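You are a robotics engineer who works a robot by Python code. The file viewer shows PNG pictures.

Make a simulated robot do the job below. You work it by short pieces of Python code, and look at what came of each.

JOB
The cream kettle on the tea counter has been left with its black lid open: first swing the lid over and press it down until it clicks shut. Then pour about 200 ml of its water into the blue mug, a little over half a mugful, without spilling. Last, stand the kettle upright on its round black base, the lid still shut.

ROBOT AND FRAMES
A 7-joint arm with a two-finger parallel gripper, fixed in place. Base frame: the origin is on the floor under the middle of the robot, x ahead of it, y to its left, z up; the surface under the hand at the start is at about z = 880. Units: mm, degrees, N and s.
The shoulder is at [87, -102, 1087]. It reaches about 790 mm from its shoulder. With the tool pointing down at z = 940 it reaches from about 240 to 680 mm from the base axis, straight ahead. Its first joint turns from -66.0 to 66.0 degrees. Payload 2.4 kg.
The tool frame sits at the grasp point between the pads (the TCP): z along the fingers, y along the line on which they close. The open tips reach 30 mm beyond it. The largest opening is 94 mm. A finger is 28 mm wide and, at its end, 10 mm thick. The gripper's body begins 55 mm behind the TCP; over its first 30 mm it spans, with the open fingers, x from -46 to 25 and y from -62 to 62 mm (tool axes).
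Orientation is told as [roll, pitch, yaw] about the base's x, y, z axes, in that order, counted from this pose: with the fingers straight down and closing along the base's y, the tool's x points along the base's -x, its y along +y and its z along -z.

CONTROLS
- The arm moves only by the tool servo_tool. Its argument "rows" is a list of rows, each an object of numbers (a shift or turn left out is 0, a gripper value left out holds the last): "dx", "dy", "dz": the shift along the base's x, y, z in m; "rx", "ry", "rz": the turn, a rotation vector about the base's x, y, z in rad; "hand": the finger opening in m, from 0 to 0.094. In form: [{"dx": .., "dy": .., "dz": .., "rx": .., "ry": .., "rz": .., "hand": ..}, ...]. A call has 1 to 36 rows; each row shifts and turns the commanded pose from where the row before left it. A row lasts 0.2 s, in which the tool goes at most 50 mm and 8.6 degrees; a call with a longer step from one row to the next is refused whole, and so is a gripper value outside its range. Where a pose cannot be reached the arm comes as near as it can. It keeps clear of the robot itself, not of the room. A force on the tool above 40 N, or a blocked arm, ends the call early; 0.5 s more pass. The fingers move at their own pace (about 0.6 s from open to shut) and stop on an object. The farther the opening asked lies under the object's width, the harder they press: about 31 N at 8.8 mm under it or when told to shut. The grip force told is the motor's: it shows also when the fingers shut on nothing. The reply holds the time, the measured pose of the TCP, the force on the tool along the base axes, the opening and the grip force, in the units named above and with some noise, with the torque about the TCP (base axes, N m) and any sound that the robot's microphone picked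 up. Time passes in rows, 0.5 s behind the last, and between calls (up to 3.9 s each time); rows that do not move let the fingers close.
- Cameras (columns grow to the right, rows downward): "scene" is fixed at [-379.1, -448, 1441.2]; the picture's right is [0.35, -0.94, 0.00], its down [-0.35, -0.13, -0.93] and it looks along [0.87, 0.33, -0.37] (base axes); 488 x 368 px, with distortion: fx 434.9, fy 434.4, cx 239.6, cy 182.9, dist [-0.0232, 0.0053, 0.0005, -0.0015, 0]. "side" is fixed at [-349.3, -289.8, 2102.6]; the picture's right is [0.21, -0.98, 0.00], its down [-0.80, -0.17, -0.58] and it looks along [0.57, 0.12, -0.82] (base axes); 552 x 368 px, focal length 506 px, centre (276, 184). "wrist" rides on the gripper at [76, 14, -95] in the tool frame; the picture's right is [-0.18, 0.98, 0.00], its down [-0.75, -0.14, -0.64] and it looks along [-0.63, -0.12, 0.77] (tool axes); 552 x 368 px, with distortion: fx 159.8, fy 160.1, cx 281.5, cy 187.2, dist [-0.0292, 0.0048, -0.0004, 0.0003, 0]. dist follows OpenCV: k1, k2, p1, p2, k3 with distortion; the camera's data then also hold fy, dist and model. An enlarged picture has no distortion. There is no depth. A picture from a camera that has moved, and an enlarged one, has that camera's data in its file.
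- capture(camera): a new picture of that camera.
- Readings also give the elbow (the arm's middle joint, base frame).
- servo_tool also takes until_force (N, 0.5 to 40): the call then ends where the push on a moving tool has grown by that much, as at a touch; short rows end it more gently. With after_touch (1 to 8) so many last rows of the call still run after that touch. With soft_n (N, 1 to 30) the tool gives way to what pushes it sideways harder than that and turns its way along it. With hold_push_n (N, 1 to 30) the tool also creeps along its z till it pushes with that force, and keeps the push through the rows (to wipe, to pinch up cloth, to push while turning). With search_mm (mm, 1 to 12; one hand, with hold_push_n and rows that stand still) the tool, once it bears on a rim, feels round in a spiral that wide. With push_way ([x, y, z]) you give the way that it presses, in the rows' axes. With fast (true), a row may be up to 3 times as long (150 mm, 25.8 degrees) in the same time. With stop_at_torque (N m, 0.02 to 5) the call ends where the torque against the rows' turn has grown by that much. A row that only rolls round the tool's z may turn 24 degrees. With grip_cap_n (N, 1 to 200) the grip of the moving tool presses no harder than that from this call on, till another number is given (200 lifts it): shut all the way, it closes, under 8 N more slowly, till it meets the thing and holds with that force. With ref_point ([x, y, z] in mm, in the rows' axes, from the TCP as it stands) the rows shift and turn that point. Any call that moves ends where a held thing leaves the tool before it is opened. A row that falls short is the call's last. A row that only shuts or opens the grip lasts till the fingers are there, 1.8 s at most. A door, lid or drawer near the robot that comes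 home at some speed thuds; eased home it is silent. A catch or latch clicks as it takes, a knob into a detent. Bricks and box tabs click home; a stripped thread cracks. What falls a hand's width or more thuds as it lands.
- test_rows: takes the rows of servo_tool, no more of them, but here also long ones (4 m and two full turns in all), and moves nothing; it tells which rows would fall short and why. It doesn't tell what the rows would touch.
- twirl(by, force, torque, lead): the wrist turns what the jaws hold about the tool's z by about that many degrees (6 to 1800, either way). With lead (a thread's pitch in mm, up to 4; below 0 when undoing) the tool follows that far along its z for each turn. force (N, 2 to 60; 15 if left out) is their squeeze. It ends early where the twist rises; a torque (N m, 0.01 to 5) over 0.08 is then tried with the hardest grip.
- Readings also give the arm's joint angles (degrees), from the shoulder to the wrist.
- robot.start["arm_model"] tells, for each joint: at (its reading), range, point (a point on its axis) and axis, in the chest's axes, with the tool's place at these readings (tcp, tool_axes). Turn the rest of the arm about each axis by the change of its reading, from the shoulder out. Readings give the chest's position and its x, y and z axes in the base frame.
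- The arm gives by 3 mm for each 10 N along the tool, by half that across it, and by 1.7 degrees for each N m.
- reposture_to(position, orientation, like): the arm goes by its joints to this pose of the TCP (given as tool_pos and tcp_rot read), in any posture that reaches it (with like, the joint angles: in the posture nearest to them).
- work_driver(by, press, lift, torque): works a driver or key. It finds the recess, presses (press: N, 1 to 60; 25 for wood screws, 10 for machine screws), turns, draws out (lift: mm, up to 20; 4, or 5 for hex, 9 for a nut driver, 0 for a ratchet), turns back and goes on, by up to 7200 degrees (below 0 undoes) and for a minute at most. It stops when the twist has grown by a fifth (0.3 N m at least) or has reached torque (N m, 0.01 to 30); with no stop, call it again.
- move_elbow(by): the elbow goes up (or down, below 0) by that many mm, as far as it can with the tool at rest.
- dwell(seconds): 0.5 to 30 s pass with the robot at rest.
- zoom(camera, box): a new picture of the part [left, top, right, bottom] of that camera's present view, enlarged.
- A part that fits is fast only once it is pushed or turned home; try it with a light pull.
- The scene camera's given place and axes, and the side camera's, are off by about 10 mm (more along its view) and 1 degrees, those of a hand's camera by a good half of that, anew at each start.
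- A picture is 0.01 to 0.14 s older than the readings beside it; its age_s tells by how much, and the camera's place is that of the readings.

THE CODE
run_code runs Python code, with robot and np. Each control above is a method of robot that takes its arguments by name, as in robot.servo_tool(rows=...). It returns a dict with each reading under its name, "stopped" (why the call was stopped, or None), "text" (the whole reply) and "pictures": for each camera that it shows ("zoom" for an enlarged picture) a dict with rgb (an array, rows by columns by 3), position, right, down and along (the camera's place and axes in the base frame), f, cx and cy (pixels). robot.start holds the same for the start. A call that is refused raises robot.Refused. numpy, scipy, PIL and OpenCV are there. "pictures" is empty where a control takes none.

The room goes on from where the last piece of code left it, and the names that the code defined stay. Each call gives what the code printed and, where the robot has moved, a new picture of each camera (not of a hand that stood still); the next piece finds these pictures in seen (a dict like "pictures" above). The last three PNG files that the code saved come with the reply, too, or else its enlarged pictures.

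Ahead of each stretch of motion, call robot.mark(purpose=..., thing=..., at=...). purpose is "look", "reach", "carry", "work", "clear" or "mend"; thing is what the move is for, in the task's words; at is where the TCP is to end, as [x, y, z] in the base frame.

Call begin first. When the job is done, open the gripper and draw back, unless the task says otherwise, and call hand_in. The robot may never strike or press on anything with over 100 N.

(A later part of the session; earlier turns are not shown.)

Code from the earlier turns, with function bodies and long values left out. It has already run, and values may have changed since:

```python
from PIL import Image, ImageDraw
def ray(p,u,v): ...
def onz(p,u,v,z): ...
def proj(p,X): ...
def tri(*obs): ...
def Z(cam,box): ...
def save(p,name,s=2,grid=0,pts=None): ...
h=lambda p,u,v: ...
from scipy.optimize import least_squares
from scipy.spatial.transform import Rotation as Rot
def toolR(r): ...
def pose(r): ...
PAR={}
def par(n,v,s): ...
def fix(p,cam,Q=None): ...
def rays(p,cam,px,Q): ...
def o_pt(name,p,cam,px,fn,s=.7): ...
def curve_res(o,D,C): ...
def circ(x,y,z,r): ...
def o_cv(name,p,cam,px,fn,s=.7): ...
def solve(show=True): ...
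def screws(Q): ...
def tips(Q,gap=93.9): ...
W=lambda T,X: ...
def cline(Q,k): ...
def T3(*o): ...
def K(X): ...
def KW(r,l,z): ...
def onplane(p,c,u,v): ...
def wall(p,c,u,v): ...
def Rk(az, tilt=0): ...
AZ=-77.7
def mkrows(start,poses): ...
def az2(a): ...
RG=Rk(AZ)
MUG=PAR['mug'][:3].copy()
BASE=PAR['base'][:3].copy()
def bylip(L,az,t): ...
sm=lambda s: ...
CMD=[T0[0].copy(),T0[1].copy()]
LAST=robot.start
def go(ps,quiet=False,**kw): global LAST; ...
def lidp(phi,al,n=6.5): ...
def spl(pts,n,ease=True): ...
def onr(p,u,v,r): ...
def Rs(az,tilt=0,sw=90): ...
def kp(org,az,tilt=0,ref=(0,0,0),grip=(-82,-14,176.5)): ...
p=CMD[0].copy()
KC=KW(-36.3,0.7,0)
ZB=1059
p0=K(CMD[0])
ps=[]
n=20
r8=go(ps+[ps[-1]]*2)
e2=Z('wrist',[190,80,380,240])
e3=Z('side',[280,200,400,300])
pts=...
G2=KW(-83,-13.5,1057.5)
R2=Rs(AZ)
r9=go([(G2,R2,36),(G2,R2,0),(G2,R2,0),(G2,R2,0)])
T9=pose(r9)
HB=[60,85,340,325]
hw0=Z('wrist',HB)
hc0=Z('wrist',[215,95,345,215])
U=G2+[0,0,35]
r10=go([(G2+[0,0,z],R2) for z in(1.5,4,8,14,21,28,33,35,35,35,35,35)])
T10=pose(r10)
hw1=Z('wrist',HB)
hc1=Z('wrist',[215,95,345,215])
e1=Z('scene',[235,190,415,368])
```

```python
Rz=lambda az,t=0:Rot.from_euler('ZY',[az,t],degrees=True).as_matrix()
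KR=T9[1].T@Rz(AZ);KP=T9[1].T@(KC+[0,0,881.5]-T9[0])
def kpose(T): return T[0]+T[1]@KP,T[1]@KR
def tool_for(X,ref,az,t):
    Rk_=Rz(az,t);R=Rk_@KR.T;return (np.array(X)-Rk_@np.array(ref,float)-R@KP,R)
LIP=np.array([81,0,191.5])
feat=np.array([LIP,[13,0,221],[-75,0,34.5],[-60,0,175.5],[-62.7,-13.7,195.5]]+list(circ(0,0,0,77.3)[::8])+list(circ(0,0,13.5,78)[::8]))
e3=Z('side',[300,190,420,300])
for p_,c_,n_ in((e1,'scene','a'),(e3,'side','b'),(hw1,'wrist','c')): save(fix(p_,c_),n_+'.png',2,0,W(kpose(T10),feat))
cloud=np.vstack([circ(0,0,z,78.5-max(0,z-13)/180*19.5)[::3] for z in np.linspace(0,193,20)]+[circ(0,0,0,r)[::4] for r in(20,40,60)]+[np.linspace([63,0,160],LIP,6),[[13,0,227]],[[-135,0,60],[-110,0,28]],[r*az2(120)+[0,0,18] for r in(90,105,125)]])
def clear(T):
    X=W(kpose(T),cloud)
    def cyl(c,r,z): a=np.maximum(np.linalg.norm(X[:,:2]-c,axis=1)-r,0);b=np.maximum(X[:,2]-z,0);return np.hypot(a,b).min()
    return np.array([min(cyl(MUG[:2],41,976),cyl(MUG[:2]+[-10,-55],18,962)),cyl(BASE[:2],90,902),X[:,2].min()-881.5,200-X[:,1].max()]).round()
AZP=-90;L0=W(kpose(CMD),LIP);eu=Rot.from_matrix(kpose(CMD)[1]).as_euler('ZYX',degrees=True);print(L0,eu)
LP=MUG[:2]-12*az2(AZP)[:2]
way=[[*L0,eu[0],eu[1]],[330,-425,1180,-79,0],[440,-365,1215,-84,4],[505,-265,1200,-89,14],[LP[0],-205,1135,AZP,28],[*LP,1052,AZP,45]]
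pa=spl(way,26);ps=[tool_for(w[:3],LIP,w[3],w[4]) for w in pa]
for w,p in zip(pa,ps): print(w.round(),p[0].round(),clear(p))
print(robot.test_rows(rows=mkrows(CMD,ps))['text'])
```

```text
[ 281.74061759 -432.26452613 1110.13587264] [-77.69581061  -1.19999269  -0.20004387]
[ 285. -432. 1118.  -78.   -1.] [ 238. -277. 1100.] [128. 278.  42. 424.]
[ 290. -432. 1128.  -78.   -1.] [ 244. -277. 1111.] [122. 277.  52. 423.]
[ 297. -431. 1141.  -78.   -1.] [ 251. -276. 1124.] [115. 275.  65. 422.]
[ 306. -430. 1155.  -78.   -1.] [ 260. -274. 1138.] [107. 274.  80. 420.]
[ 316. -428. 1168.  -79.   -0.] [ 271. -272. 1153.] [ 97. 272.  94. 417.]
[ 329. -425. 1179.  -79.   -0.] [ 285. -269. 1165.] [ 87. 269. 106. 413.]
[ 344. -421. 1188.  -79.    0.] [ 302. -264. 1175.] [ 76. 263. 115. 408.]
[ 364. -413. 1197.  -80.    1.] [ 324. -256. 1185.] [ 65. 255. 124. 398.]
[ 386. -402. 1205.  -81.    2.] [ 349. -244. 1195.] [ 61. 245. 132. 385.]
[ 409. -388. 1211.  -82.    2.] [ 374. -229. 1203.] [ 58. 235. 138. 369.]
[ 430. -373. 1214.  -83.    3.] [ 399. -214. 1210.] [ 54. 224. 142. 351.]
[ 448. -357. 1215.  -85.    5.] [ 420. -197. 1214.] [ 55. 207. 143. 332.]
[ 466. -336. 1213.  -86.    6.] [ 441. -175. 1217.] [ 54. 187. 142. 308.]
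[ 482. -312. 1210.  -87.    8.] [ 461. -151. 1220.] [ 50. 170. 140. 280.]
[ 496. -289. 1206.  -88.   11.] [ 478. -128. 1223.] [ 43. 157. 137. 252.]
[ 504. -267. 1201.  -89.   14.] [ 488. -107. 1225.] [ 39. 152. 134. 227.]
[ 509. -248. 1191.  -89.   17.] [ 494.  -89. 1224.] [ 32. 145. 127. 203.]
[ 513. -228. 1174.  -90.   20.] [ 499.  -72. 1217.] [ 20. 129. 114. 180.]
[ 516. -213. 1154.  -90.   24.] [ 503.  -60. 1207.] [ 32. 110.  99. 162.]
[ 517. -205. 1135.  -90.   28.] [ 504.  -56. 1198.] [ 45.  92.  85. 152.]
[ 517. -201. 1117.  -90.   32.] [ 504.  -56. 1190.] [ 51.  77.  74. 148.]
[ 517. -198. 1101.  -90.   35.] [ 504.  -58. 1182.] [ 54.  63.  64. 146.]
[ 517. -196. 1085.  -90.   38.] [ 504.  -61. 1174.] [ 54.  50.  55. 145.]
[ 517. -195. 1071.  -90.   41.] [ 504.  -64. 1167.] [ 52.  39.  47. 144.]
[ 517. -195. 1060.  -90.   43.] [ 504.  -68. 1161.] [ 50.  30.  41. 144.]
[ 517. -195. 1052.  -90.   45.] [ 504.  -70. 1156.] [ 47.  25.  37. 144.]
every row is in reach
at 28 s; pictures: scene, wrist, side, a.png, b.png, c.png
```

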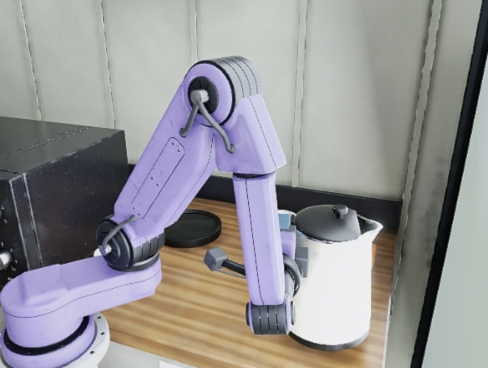

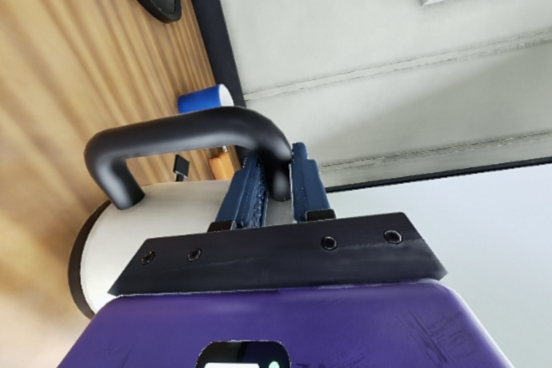

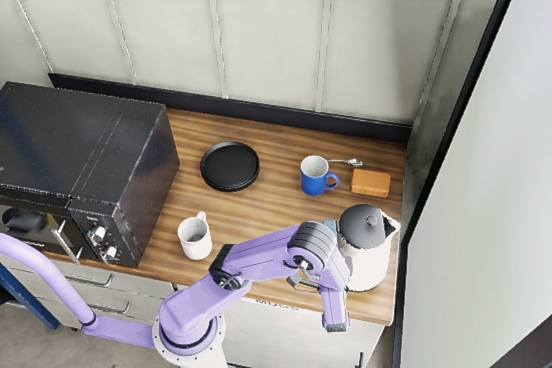

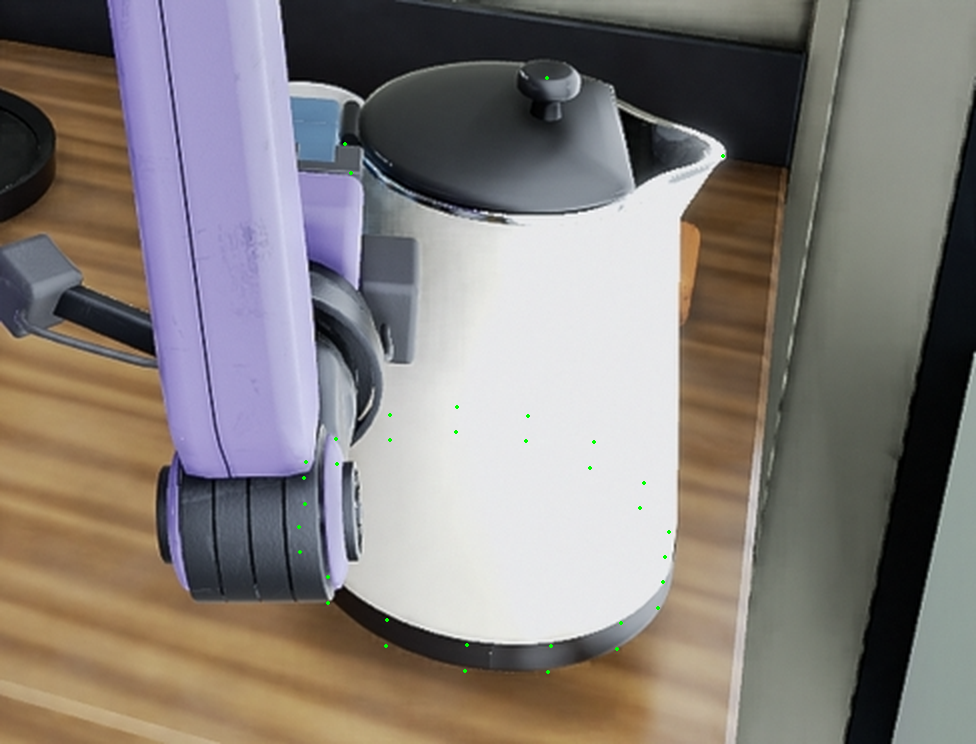

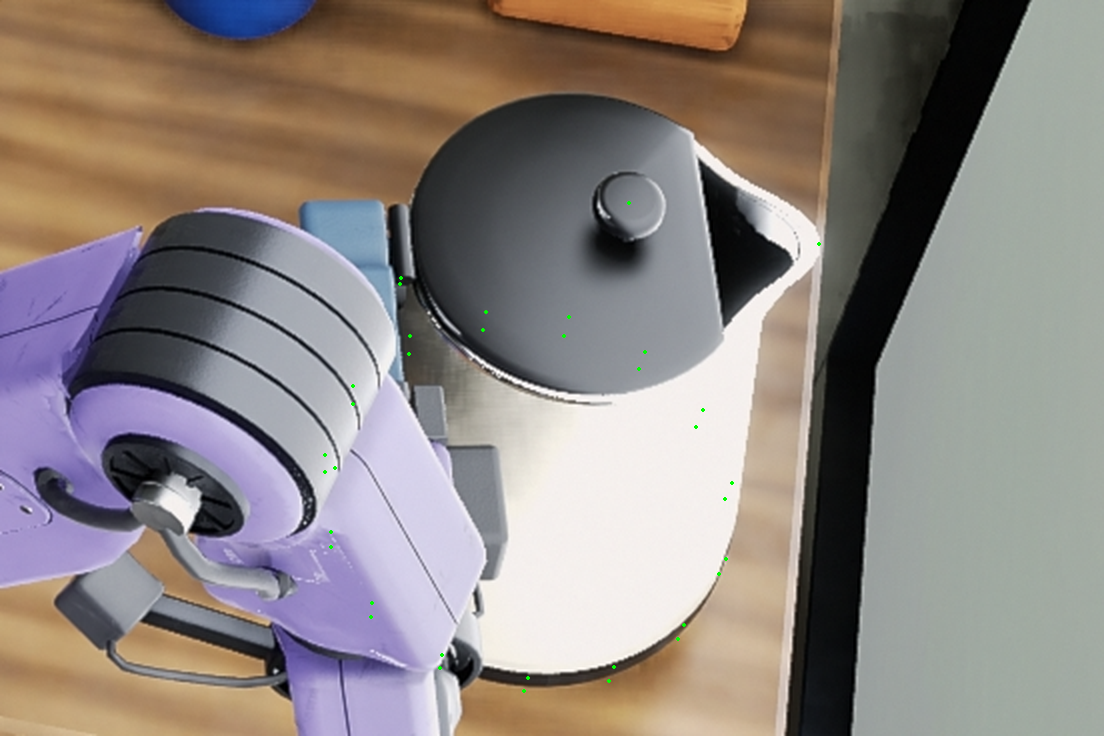

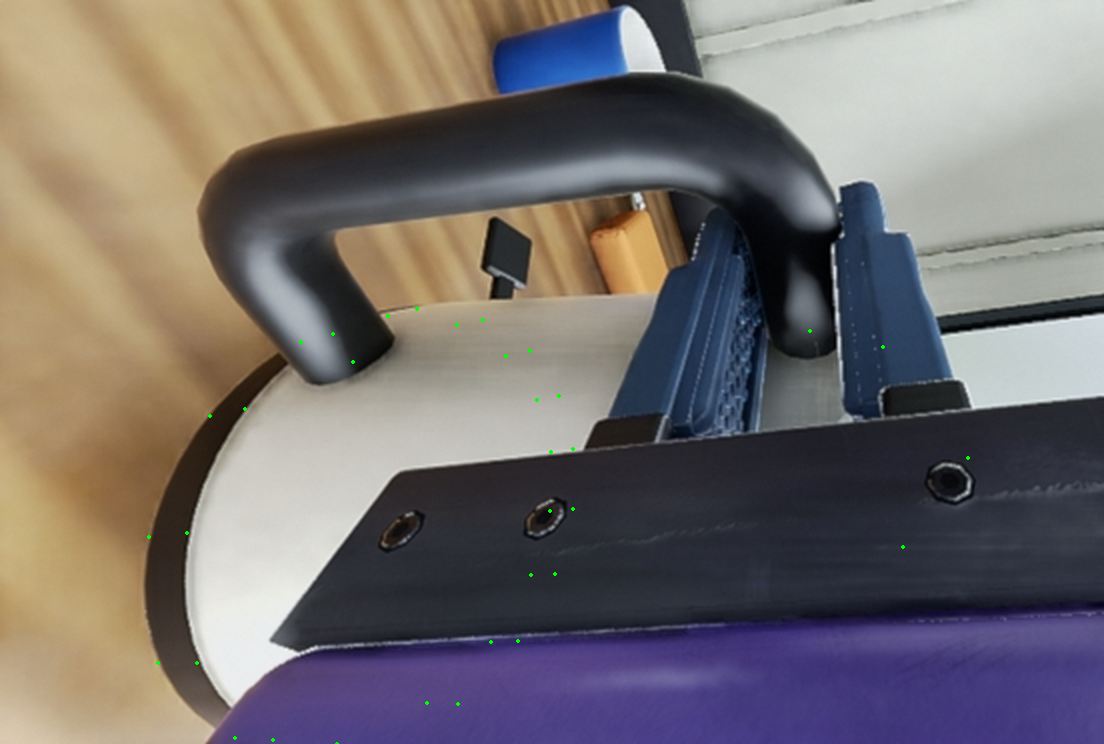

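```python
way=[[*L0,eu[0],eu[1]],[330,-425,1180,-79,0],[440,-362,1220,-84,4],[503,-260,1210,-89,13],[LP[0],-202,1145,AZP,26],[*LP,1048,AZP,45]]
pa=spl(way,29);ps=[tool_for(w[:3],LIP,w[3],w[4]) for w in pa]
print(np.min([clear(p) for p in ps],0))
robot.mark(purpose='carry',thing='cream kettle to the blue mug',at=ps[-1][0].round().tolist())
r11=go(ps+[ps[-1]]*7)
def look():
    global e1,e3,hw,T
    T=pose(LAST);e1=Z('scene',[195,130,335,265]);e3=Z('side',[270,130,360,202]);hw=Z('wrist',HB)
    for p_,c_,n_ in((e1,'scene','a'),(e3,'side','b'),(hw,'wrist','c')): save(fix(p_,c_),n_+'.png',2,0,np.vstack([W(kpose(T),feat),circ(*PAR['mug'])[::15]]))
    print('lip',W(kpose(T),LIP).round(1),Rot.from_matrix(kpose(T)[1]).as_euler('ZYX',degrees=True).round(1),clear(T))
look()
```

```text
[ 28.  22.  33. 144.]
t: 34.8
tool_pos: [502.9, -70.8, 1151.2]
tcp_rot: [90.3, 46.1, -89.8]
wrist_force: [0.6, 0.2, -14.0]
mean force: [-0.1, 0.05, -13.88]
ft_torque: [-0.3, 0.19, -0.01]
finger_gap: 23.7
finger_force: 31.2
joint angles: [-38.3, 76.1, 19.3, 137.0, 139.9, 71.7, -28.9]
elbow: [201.0, 7.6, 1387.7]
joints allow a turn about the tool's z of: [200.0, -140.0]
chest position: [-0.5, -0.2, 1120.6]
chest axes: [[1.0, 0.0, -0.0002], [0.0, 1.0, 0.0], [0.0002, 0.0, 1.0]] 
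cmd [ 503.6  -70.4 1152.2]
lip [ 516.3 -195.3 1047.3] [-89.8  44.9   0.1] [ 43.  22.  32. 145.]
at 35 s; pictures: scene, wrist, side, a.png, b.png, c.png
```

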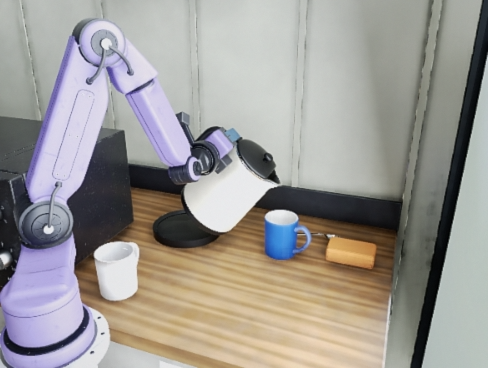

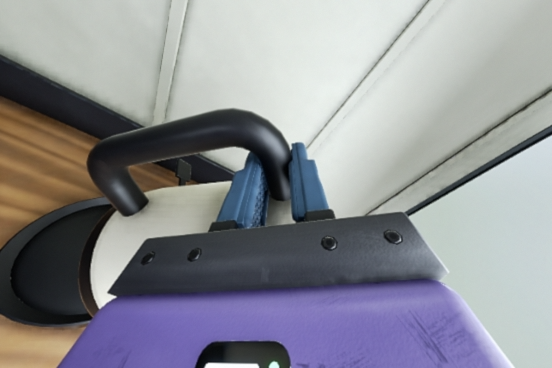

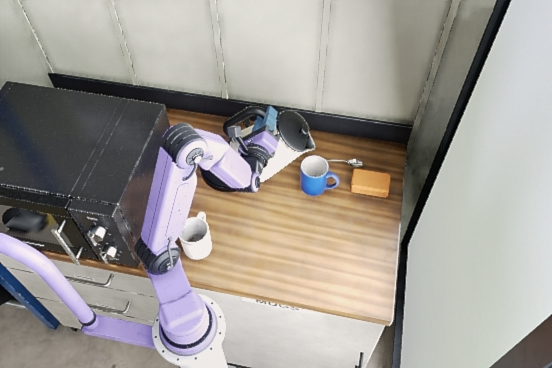

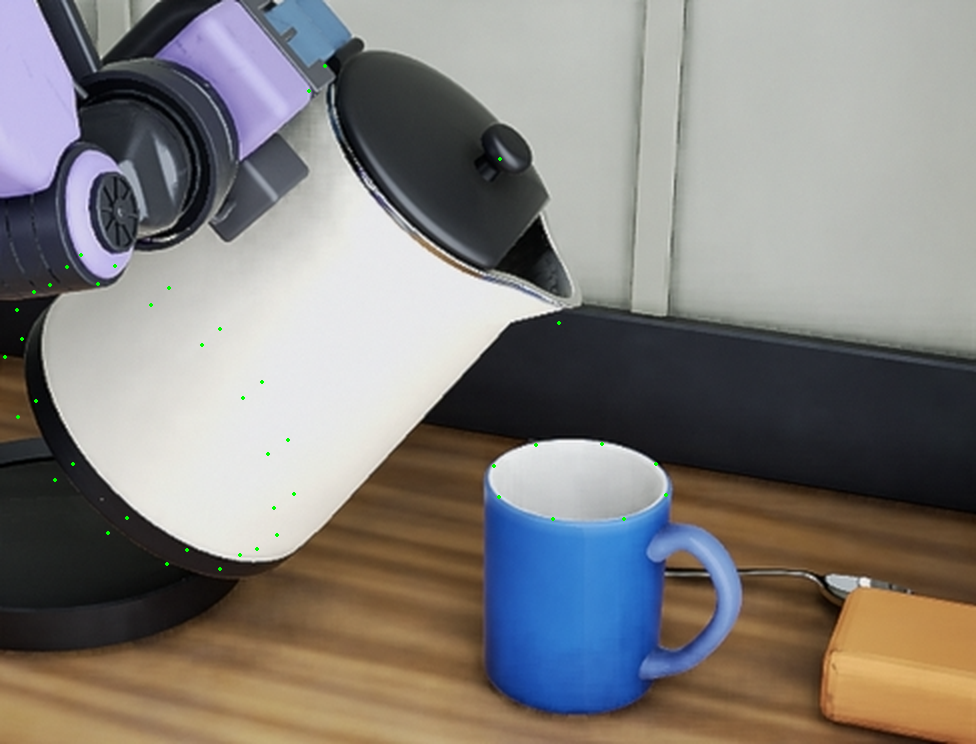

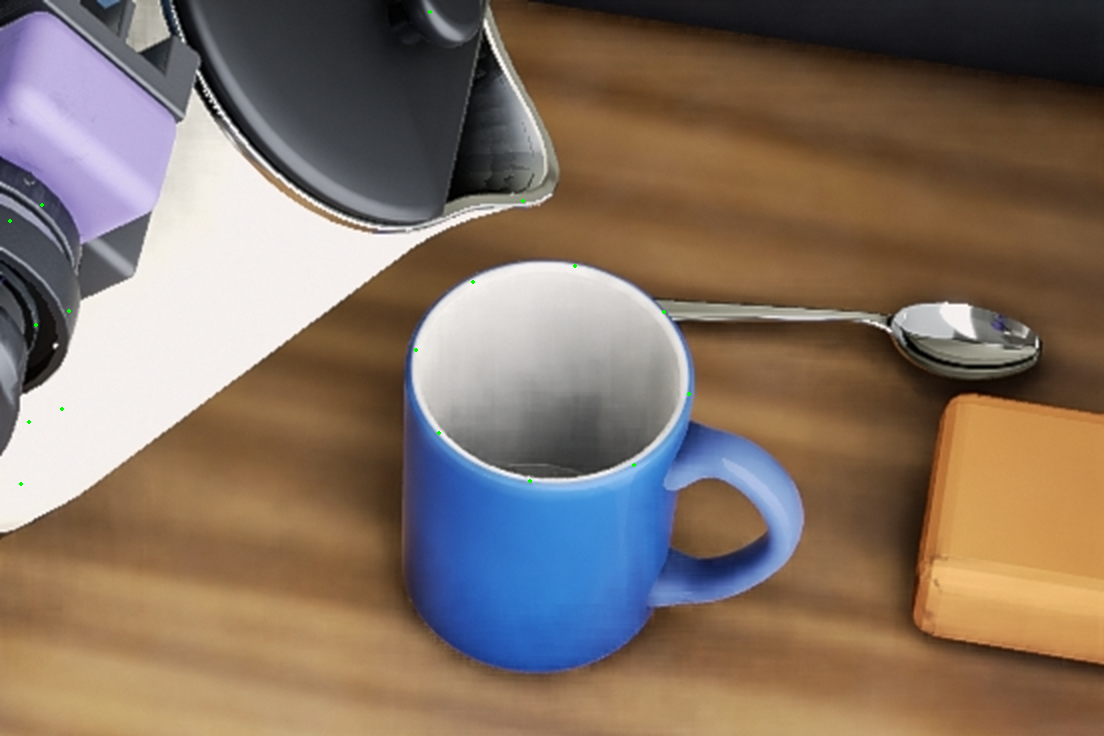

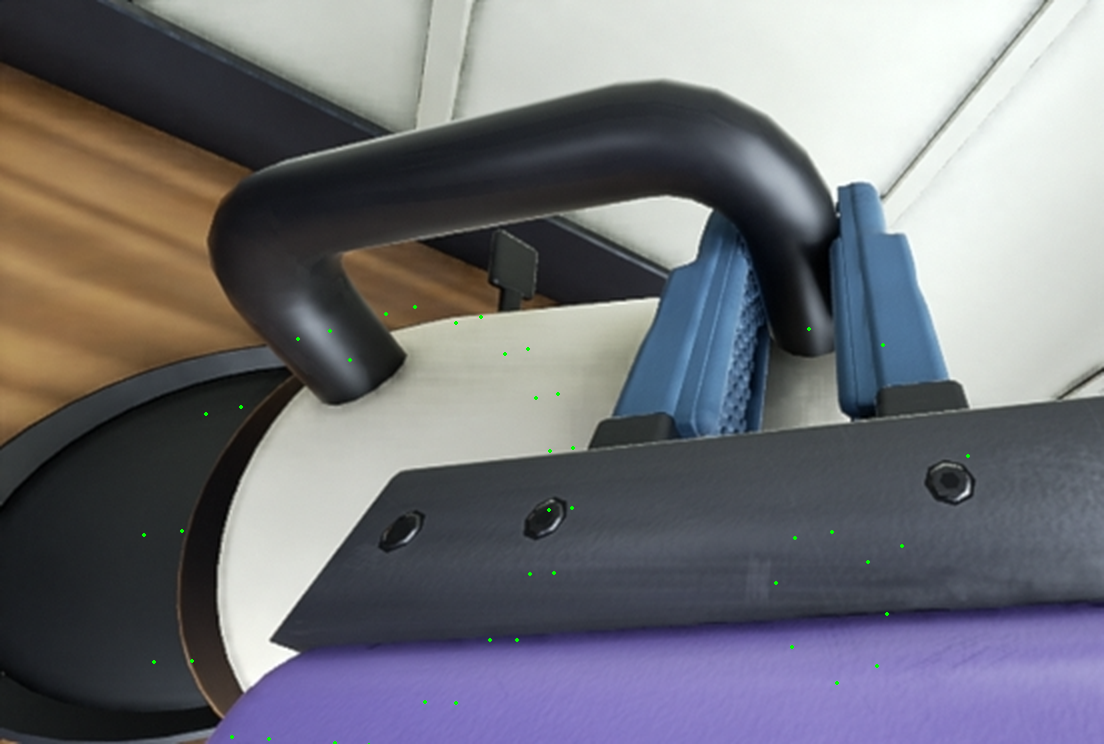

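```python
def fitk(T,pts=(),cvs=(),upd=True):
    global KR,KP
    g=np.array([-83,0,177.]);g0=KP+KR@g
    def kk(x):
        R=KR@Rot.from_rotvec(x[3:]).as_matrix();return g0+KR@x[:3]-R@g,R
    def F(x):
        P,R=kk(x);Tk=(T[0]+T[1]@P,T[1]@R);out=[x/np.array([3,2,1.5,.06,.2,.06])]
        for p,c,px,X in pts:
            o,D,_=rays(p,c,[px],PAR);V=W(Tk,X)-o;out.append(V-D[0]*(V@D[0]))
        for p,c,px,C in cvs:
            o,D,_=rays(p,c,px,PAR);out.append(curve_res(o,D,W(Tk,C)))
        return np.concatenate(out)
    r=least_squares(F,np.zeros(6));print('shift',r.x[:3].round(1),'turn',np.degrees(r.x[3:]).round(1),'res',r.fun[6:].round(1))
    if upd: KP,KR=kk(r.x)
    print('lip',W(kpose(T),LIP).round(1),Rot.from_matrix(kpose(T)[1]).as_euler('ZYX',degrees=True).round(1),clear(T))
CB,CW=circ(0,0,0,77.3),circ(0,0,13.5,78)
print(T3((e1,'scene',577,303),(e3,'side',553,189)))
fitk(T,[(e1,'scene',(577,303),LIP),(e3,'side',(553,189),LIP),(e1,'scene',(505,149),[13,0,221]),(hw,'wrist',(363,378),[-75,0,34.5])],
 [(e1,'scene',[(25,375),(45,445),(100,515),(170,564),(240,577)],CB),(e1,'scene',[(41,360),(62,430),(120,502),(190,549),(255,562)],CW),(hw,'wrist',[(280,390),(215,470),(180,590),(200,700)],CB),(hw,'wrist',[(290,403),(238,480),(218,590),(232,670)],CW)])
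hw11=hw;T11=T
def mwall(p,c,u,v,rad=36):
    o,d=ray(fix(p,c),u/2,v/2);a=d[:2]@d[:2];e=o[:2]-MUG[:2];b=e@d[:2];t=(-b+np.sqrt(b*b-a*(e@e-rad**2)))/a;return round(o[2]+t*d[2],1)
print('inner r',[np.linalg.norm(onz(fix(e3,'side'),u/2,v/2,975.5)[:2]-MUG[:2]).round(1) for u,v in[(421,375),(681,375),(550,478),(460,448),(640,452)]])
print('floor ring',[mwall(e3,'side',540,464,r) for r in(36,34,32)])
g=np.mgrid[-80:80:2.,-80:80:2.,18:192:1.].reshape(3,-1).T+[1,1,.5];g=g[np.hypot(g[:,0],g[:,1])<75-(g[:,2]-13)/180*20]
for t in range(45,90,5):
    hz=(g-[78,0,191.5])@Rz(0,t)[2];hz2=(g-[55,0,191.5])@Rz(0,t)[2];print(t,(hz<0).sum()*4/1000,(hz2<0).sum()*4/1000)
```

```text
(array([ 512.7, -203.9, 1058.5]), [0.4, 0.4])
shift [ 0.7 -0.9  1.1] turn [-0.6 -3.1  0.5] res [-1.   0.9 -1.9  0.6  1.2  0.6  0.7 -0.5  1.4 -0.1 -1.8 -0.6 -1.5 -0.3 -0.4  0.3  0.2 -1.2  0.2  0.2  0.4  0.2  0.4  0.3  0.1  1.2  0.3  0.6 -0.3 -0.2]
lip [ 516.9 -202.  1054.4] [-89.2  41.8  -0.1] [ 38.  31.  32. 151.]
inner r [np.float64(35.8), np.float64(35.6), np.float64(36.1), np.float64(36.6), np.float64(35.8)]
floor ring [np.float64(884.7), np.float64(887.3), np.float64(890.0)]
45 1384.184 1672.816
50 1170.368 1531.112
55 928.152 1336.504
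60 701.728 1116.072
65 501.84 902.12
70 329.392 703.24
75 188.456 519.104
80 80.68 353.96
85 14.488 210.0
at 35 s; pictures: none, as the robot has not moved
```

```python
LP=np.array([518.5,-191.])
lipz=lambda t:np.interp(t,[30,42,50,56,62,68,90],[1090,1054,1032,1015,1002,994,992])
def pp(t): return tool_for([*LP,lipz(t)],LIP,AZP,t)
Lc=W(kpose(CMD),LIP);tc=Rot.from_matrix(kpose(CMD)[1]).as_euler('ZYX',degrees=True)[1];print(Lc,tc)
ps=[]
for i in range(1,17):
    s=sm(i/16)**.8;t=tc+(62-tc)*s;ps.append(tool_for(np.r_[LP,lipz(t)]+(Lc-np.r_[LP,lipz(tc)])*max(0,1-1.4*s),LIP,AZP,t))
print(np.min([clear(p) for p in ps],0),clear(pp(68)),clear(pp(85)))
robot.mark(purpose='work',thing='pour water into the blue mug',at=ps[-1][0].round().tolist())
r12=go(ps+[ps[-1]]*4);TILT=62
look()
```

```text
[ 517.17521389 -201.52572053 1055.16285795] 41.930899500507614
[ 26.   8.  29. 143.] [ 18.  23.  43. 154.] [ 16.  76.  97. 186.]
t: 38.9
tool_pos: [506.9, -103.7, 1136.9]
tcp_rot: [89.8, 66.2, -90.9]
wrist_force: [-0.4, -0.2, -13.8]
mean force: [0.14, -0.06, -13.64]
ft_torque: [-0.83, 0.18, 0.0]
finger_gap: 23.7
finger_force: 31.1
joint angles: [-33.0, 74.4, 23.0, 135.4, 137.2, 73.7, -9.3]
elbow: [220.2, -17.3, 1379.3]
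joints allow a turn about the tool's z of: [180.0, -170.0]
chest position: [-0.5, -0.2, 1120.6]
chest axes: [[1.0, 0.0, -0.0002], [0.0, 1.0, 0.0], [0.0002, 0.0, 1.0]] 
cmd [ 506.4 -101.  1138.1]
lip [ 519.3 -193.8 1000.9] [-89.8  61.9  -0. ] [ 25.  11.  31. 150.]
at 39 s; pictures: scene, wrist, side, a.png, b.png, c.png
```

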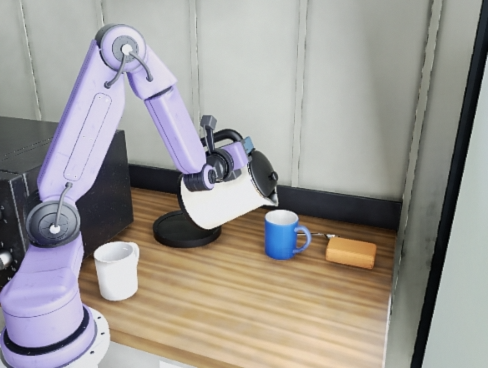

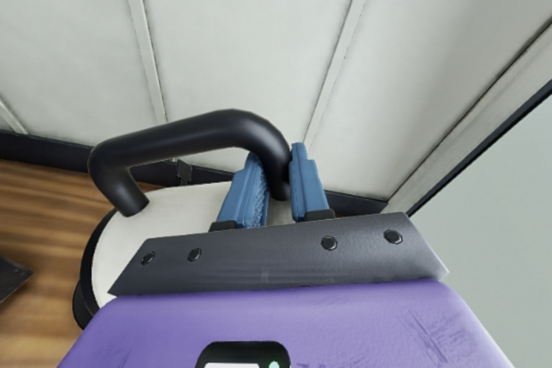

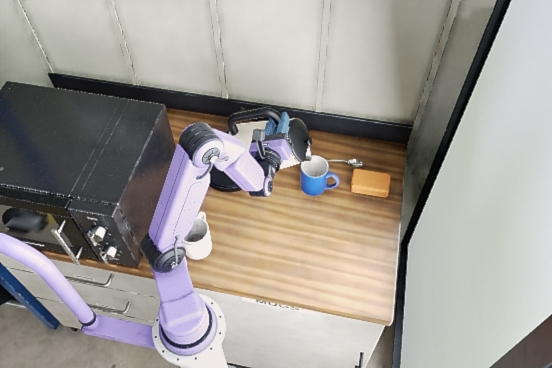

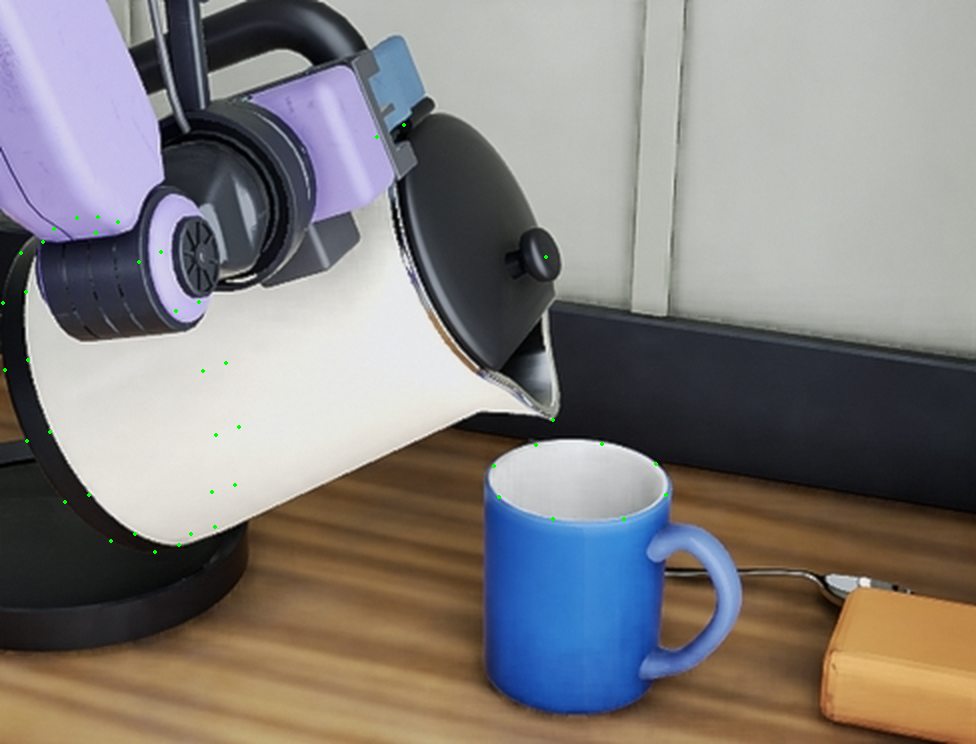

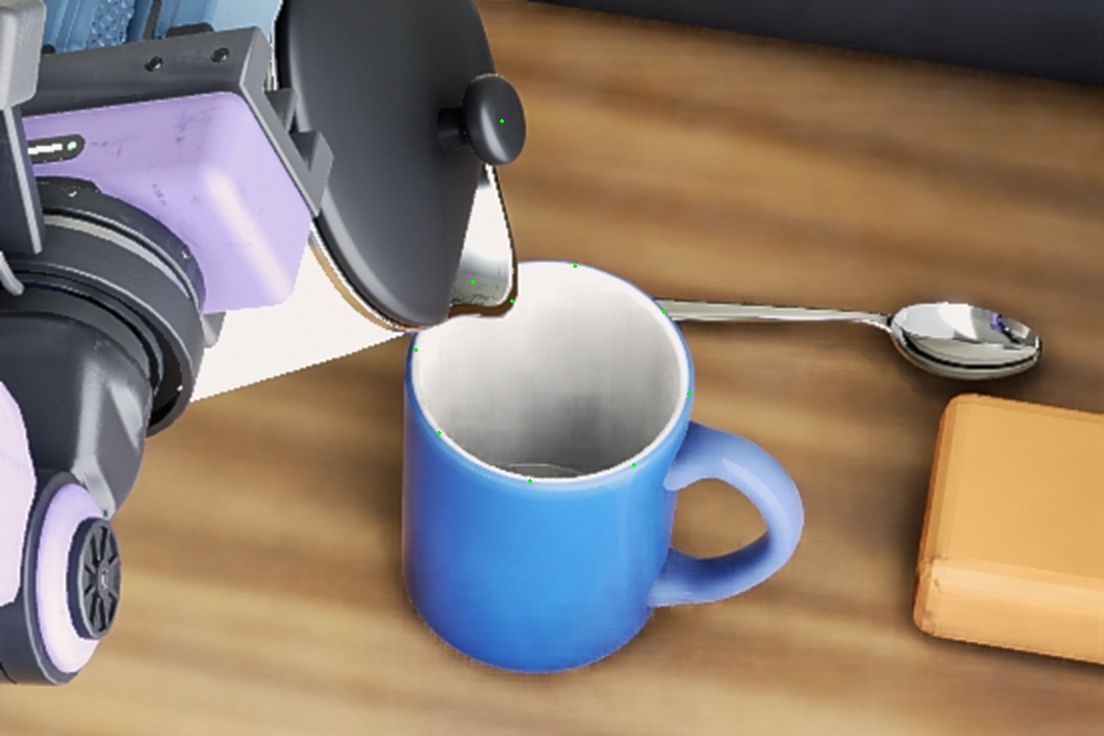

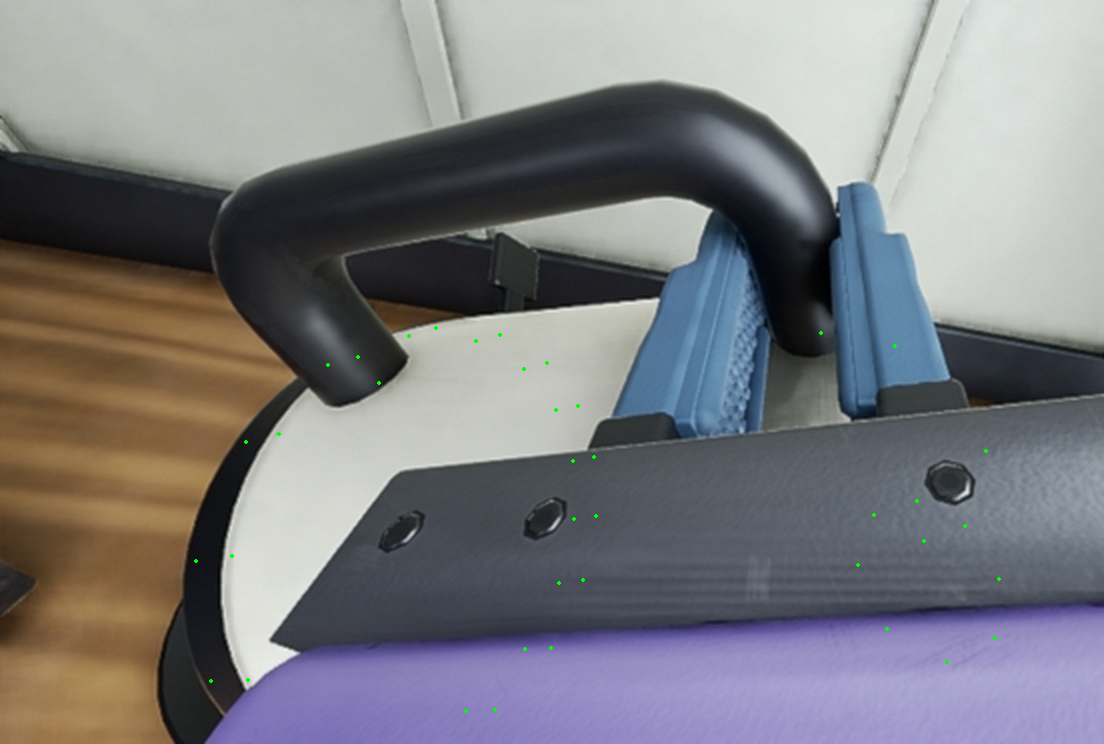

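```python
print(T3((e1,'scene',551,416),(e3,'side',507,308)))
def tilt_to(t1,n,still,LP1=None):
    global TILT,LP
    LP1=LP if LP1 is None else np.array(LP1,float);ps=[]
    for i in range(1,n+1):
        s=i/n;t=TILT+(t1-TILT)*s;ps.append(tool_for([*(LP+(LP1-LP)*s),lipz(t)],LIP,AZP,t))
    r=go(ps+[ps[-1]]*still,quiet=True);TILT=t1;LP=LP1
    print(r['t'],t1,r.get('mean force'),r['ft_torque'],r['finger_gap'],r['tcp_rot'],r['stopped']);return r
robot.mark(purpose='work',thing='pour water into the blue mug',at=pp(70)[0].round().tolist())
r=tilt_to(65.5,7,4,[519.5,-195])
if r['mean force'][2]<-13.45: r=tilt_to(69,7,4)
def look2():
    global e1,e3
    e1=Z('scene',[235,180,325,262]);e3=Z('side',[280,142,352,198]);save(e1,'a.png',2);save(e3,'b.png',2)
    p=fix(e3,'side');a=np.radians([-40,-20,0,20,40])
    save(p,'c.png',2,0,[[MUG[0]+36*np.cos(x),MUG[1]+36*np.sin(x),886.5+v/4.072] for x in a for v in(50,100,150,200,250)])
look2()
```

```text
(array([ 513.4, -194.3, 1005.1]), [0.6, 0.6])
41.6 65.5 [-0.1, -0.01, -13.72] [-0.92, 0.18, 0.0] 23.7 [90.1, 69.6, -90.5] None
44.1 69 [0.02, -0.23, -13.62] [-1.02, 0.17, -0.02] 23.7 [89.4, 73.0, -91.2] None
at 45 s; pictures: scene, wrist, side, a.png, b.png, c.png
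```

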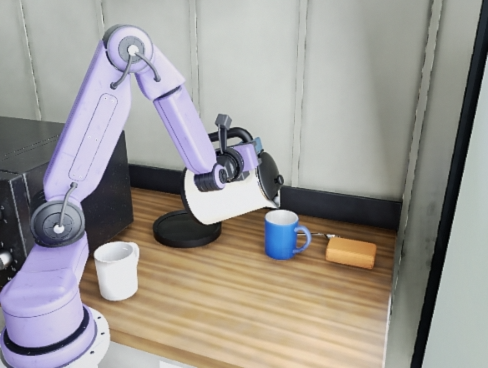

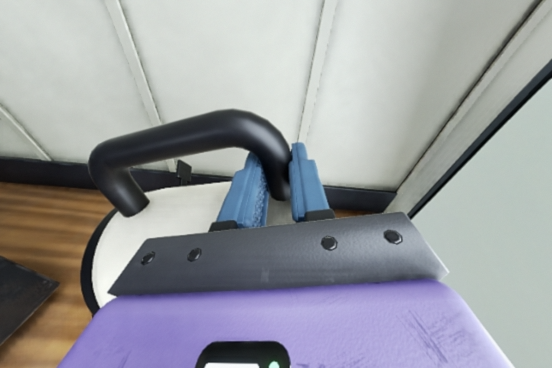

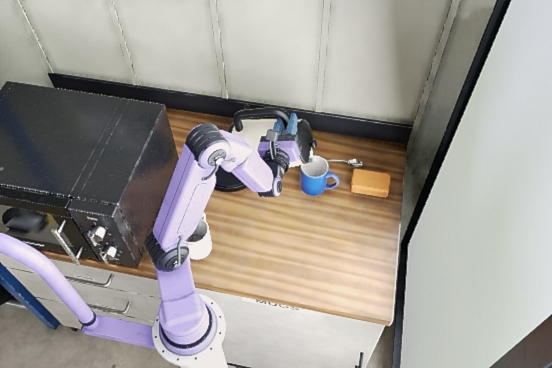

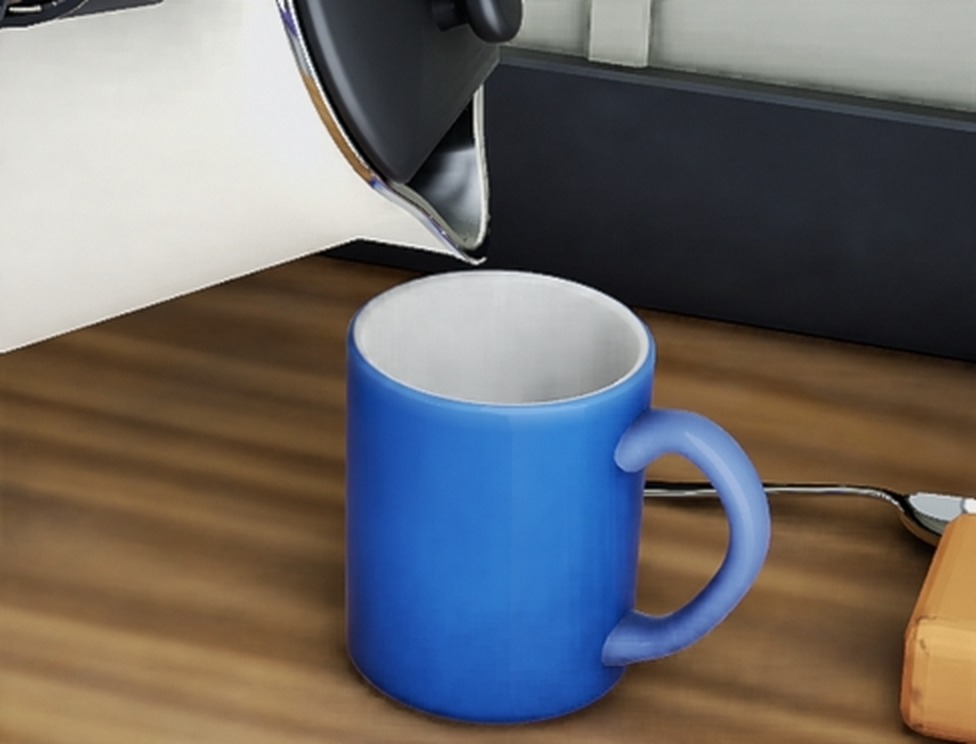

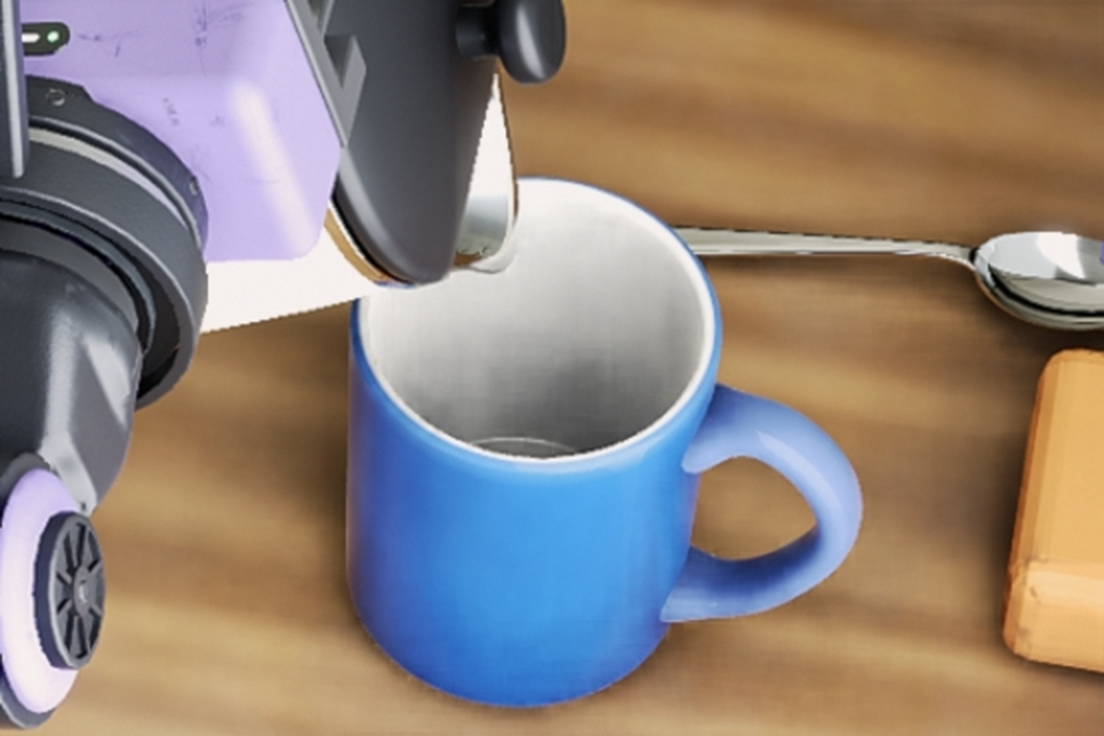

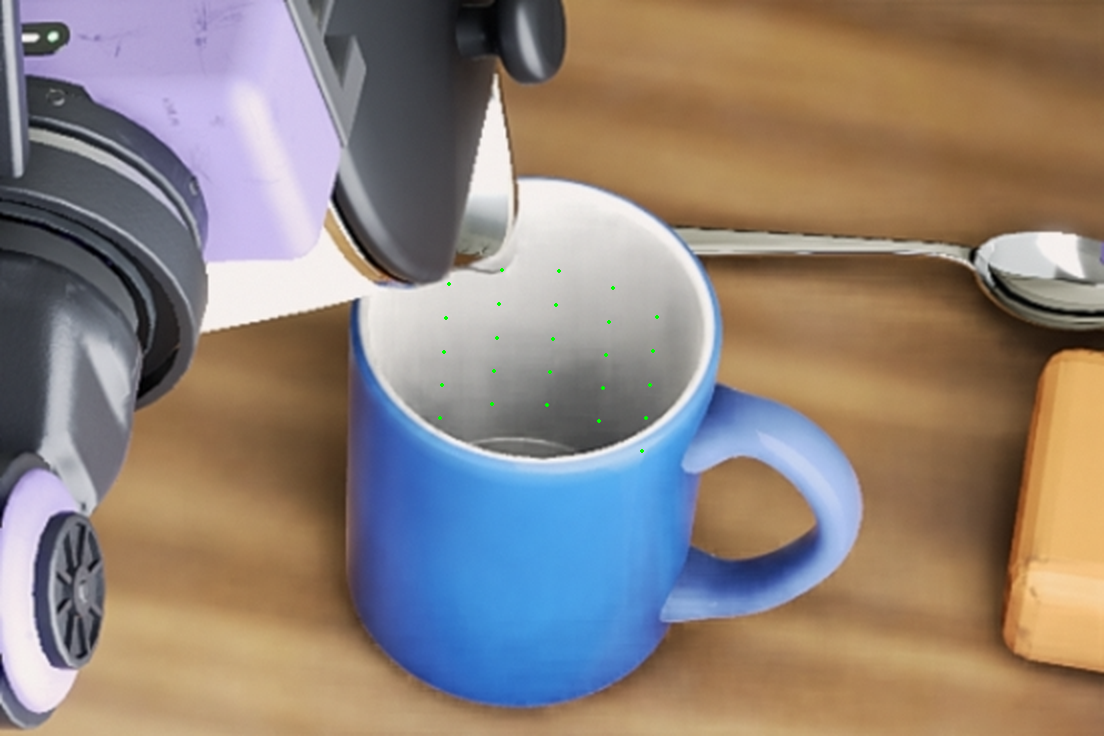

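```python
robot.mark(purpose='work',thing='pour water into the blue mug',at=pp(78)[0].round().tolist())
for t in(72,75,78,81):
    r=tilt_to(t,6,4)
    if r['stopped'] or r['mean force'][2]>-13.35 or r['finger_gap']>26: break
look2()
```

```text
46.8 72 [-0.07, 0.36, -13.85] [-1.09, 0.2, 0.0] 23.7 [89.6, 76.0, -91.3] None
49.2 75 [0.01, -0.24, -13.56] [-1.12, 0.17, -0.04] 23.7 [89.8, 79.1, -90.9] None
51.5 78 [-0.29, -0.4, -12.85] [-1.13, 0.16, 0.01] 23.7 [87.4, 82.2, -93.6] None
at 53 s; pictures: scene, wrist, side, a.png, b.png, c.png
```

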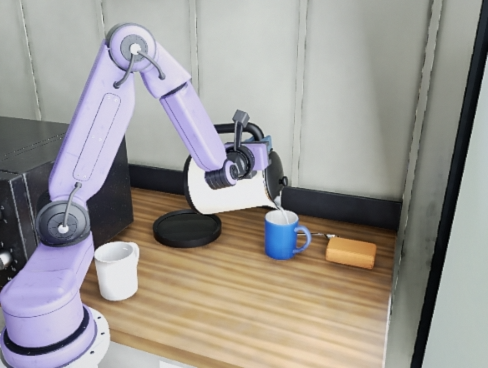

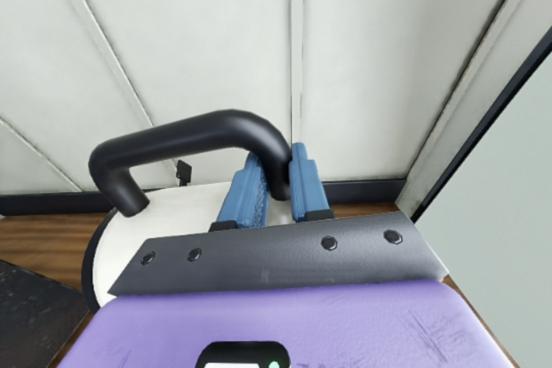

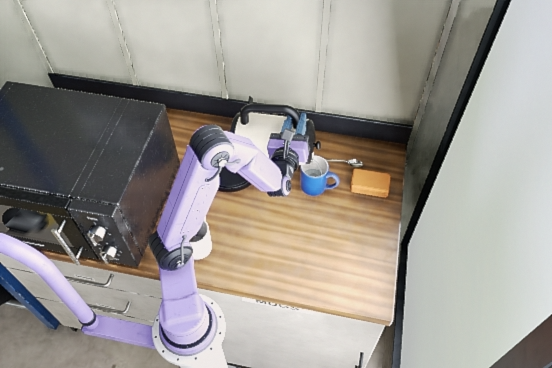

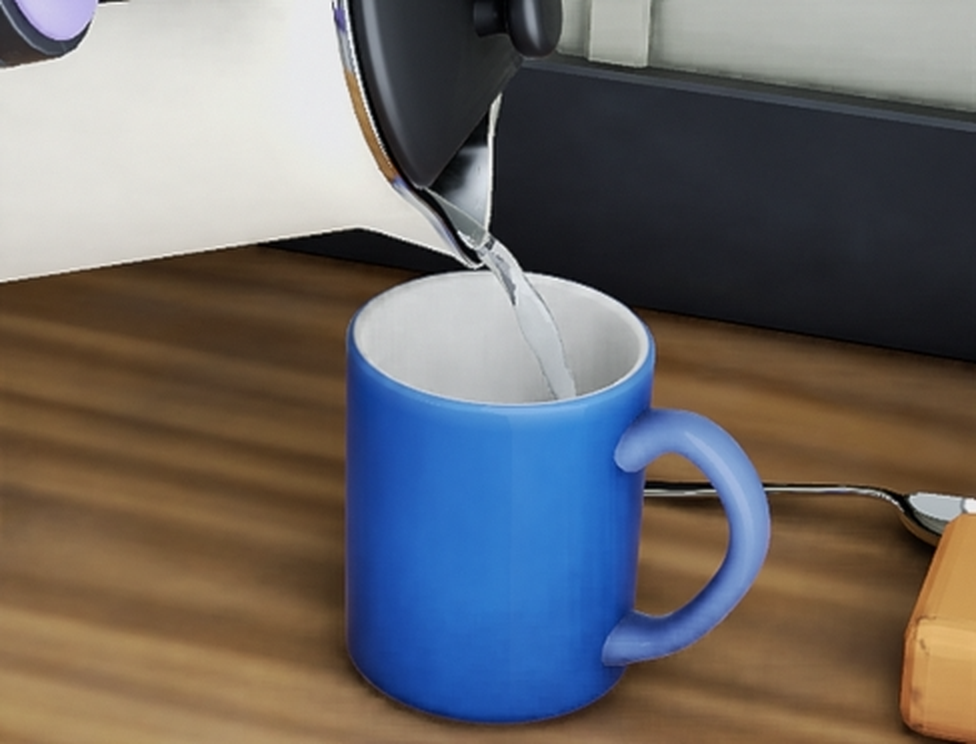

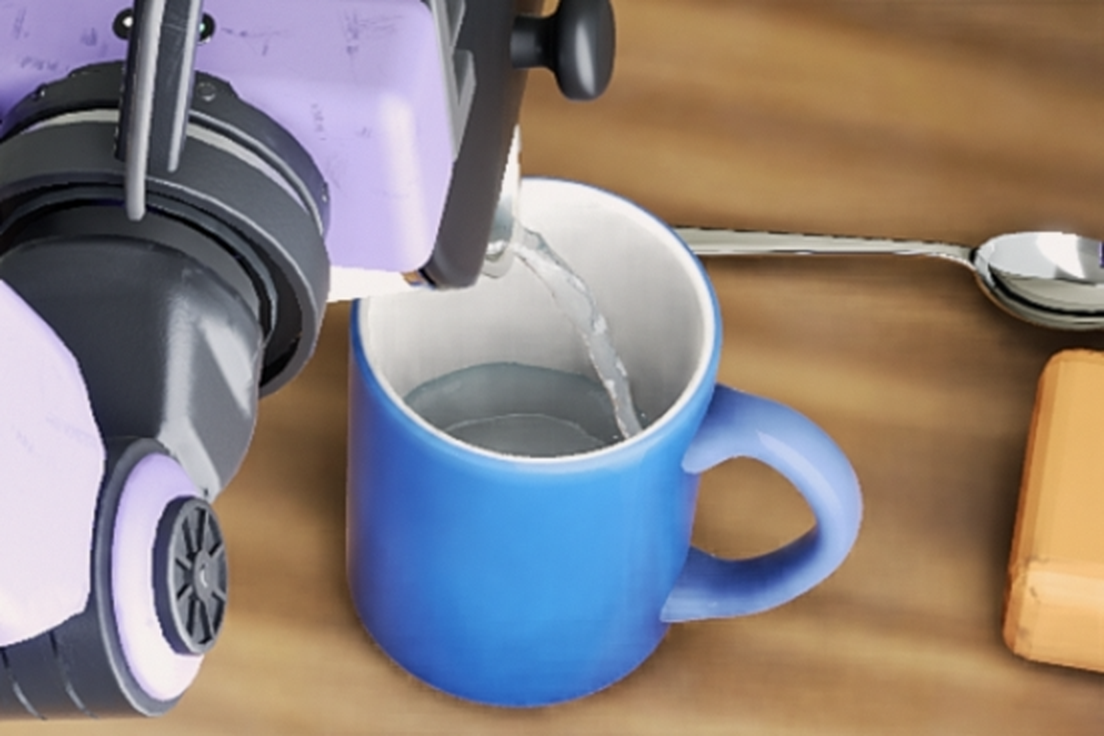

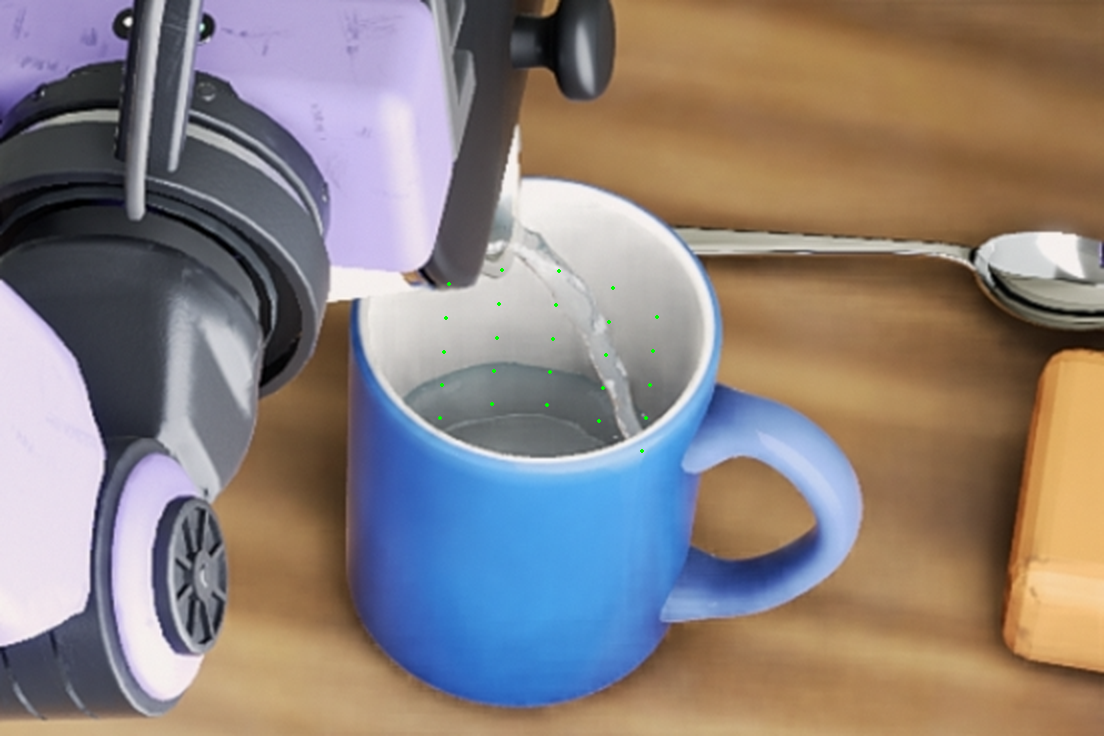

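```python
r=robot.dwell(seconds=1.0);print(r['t'],r['mean force'],r['ft_torque'])
look2()
```

```text
58.2 [-0.07, -0.28, -12.13] [-1.09, 0.18, -0.01]
at 59 s; pictures: scene, wrist, side, a.png, b.png, c.png
```

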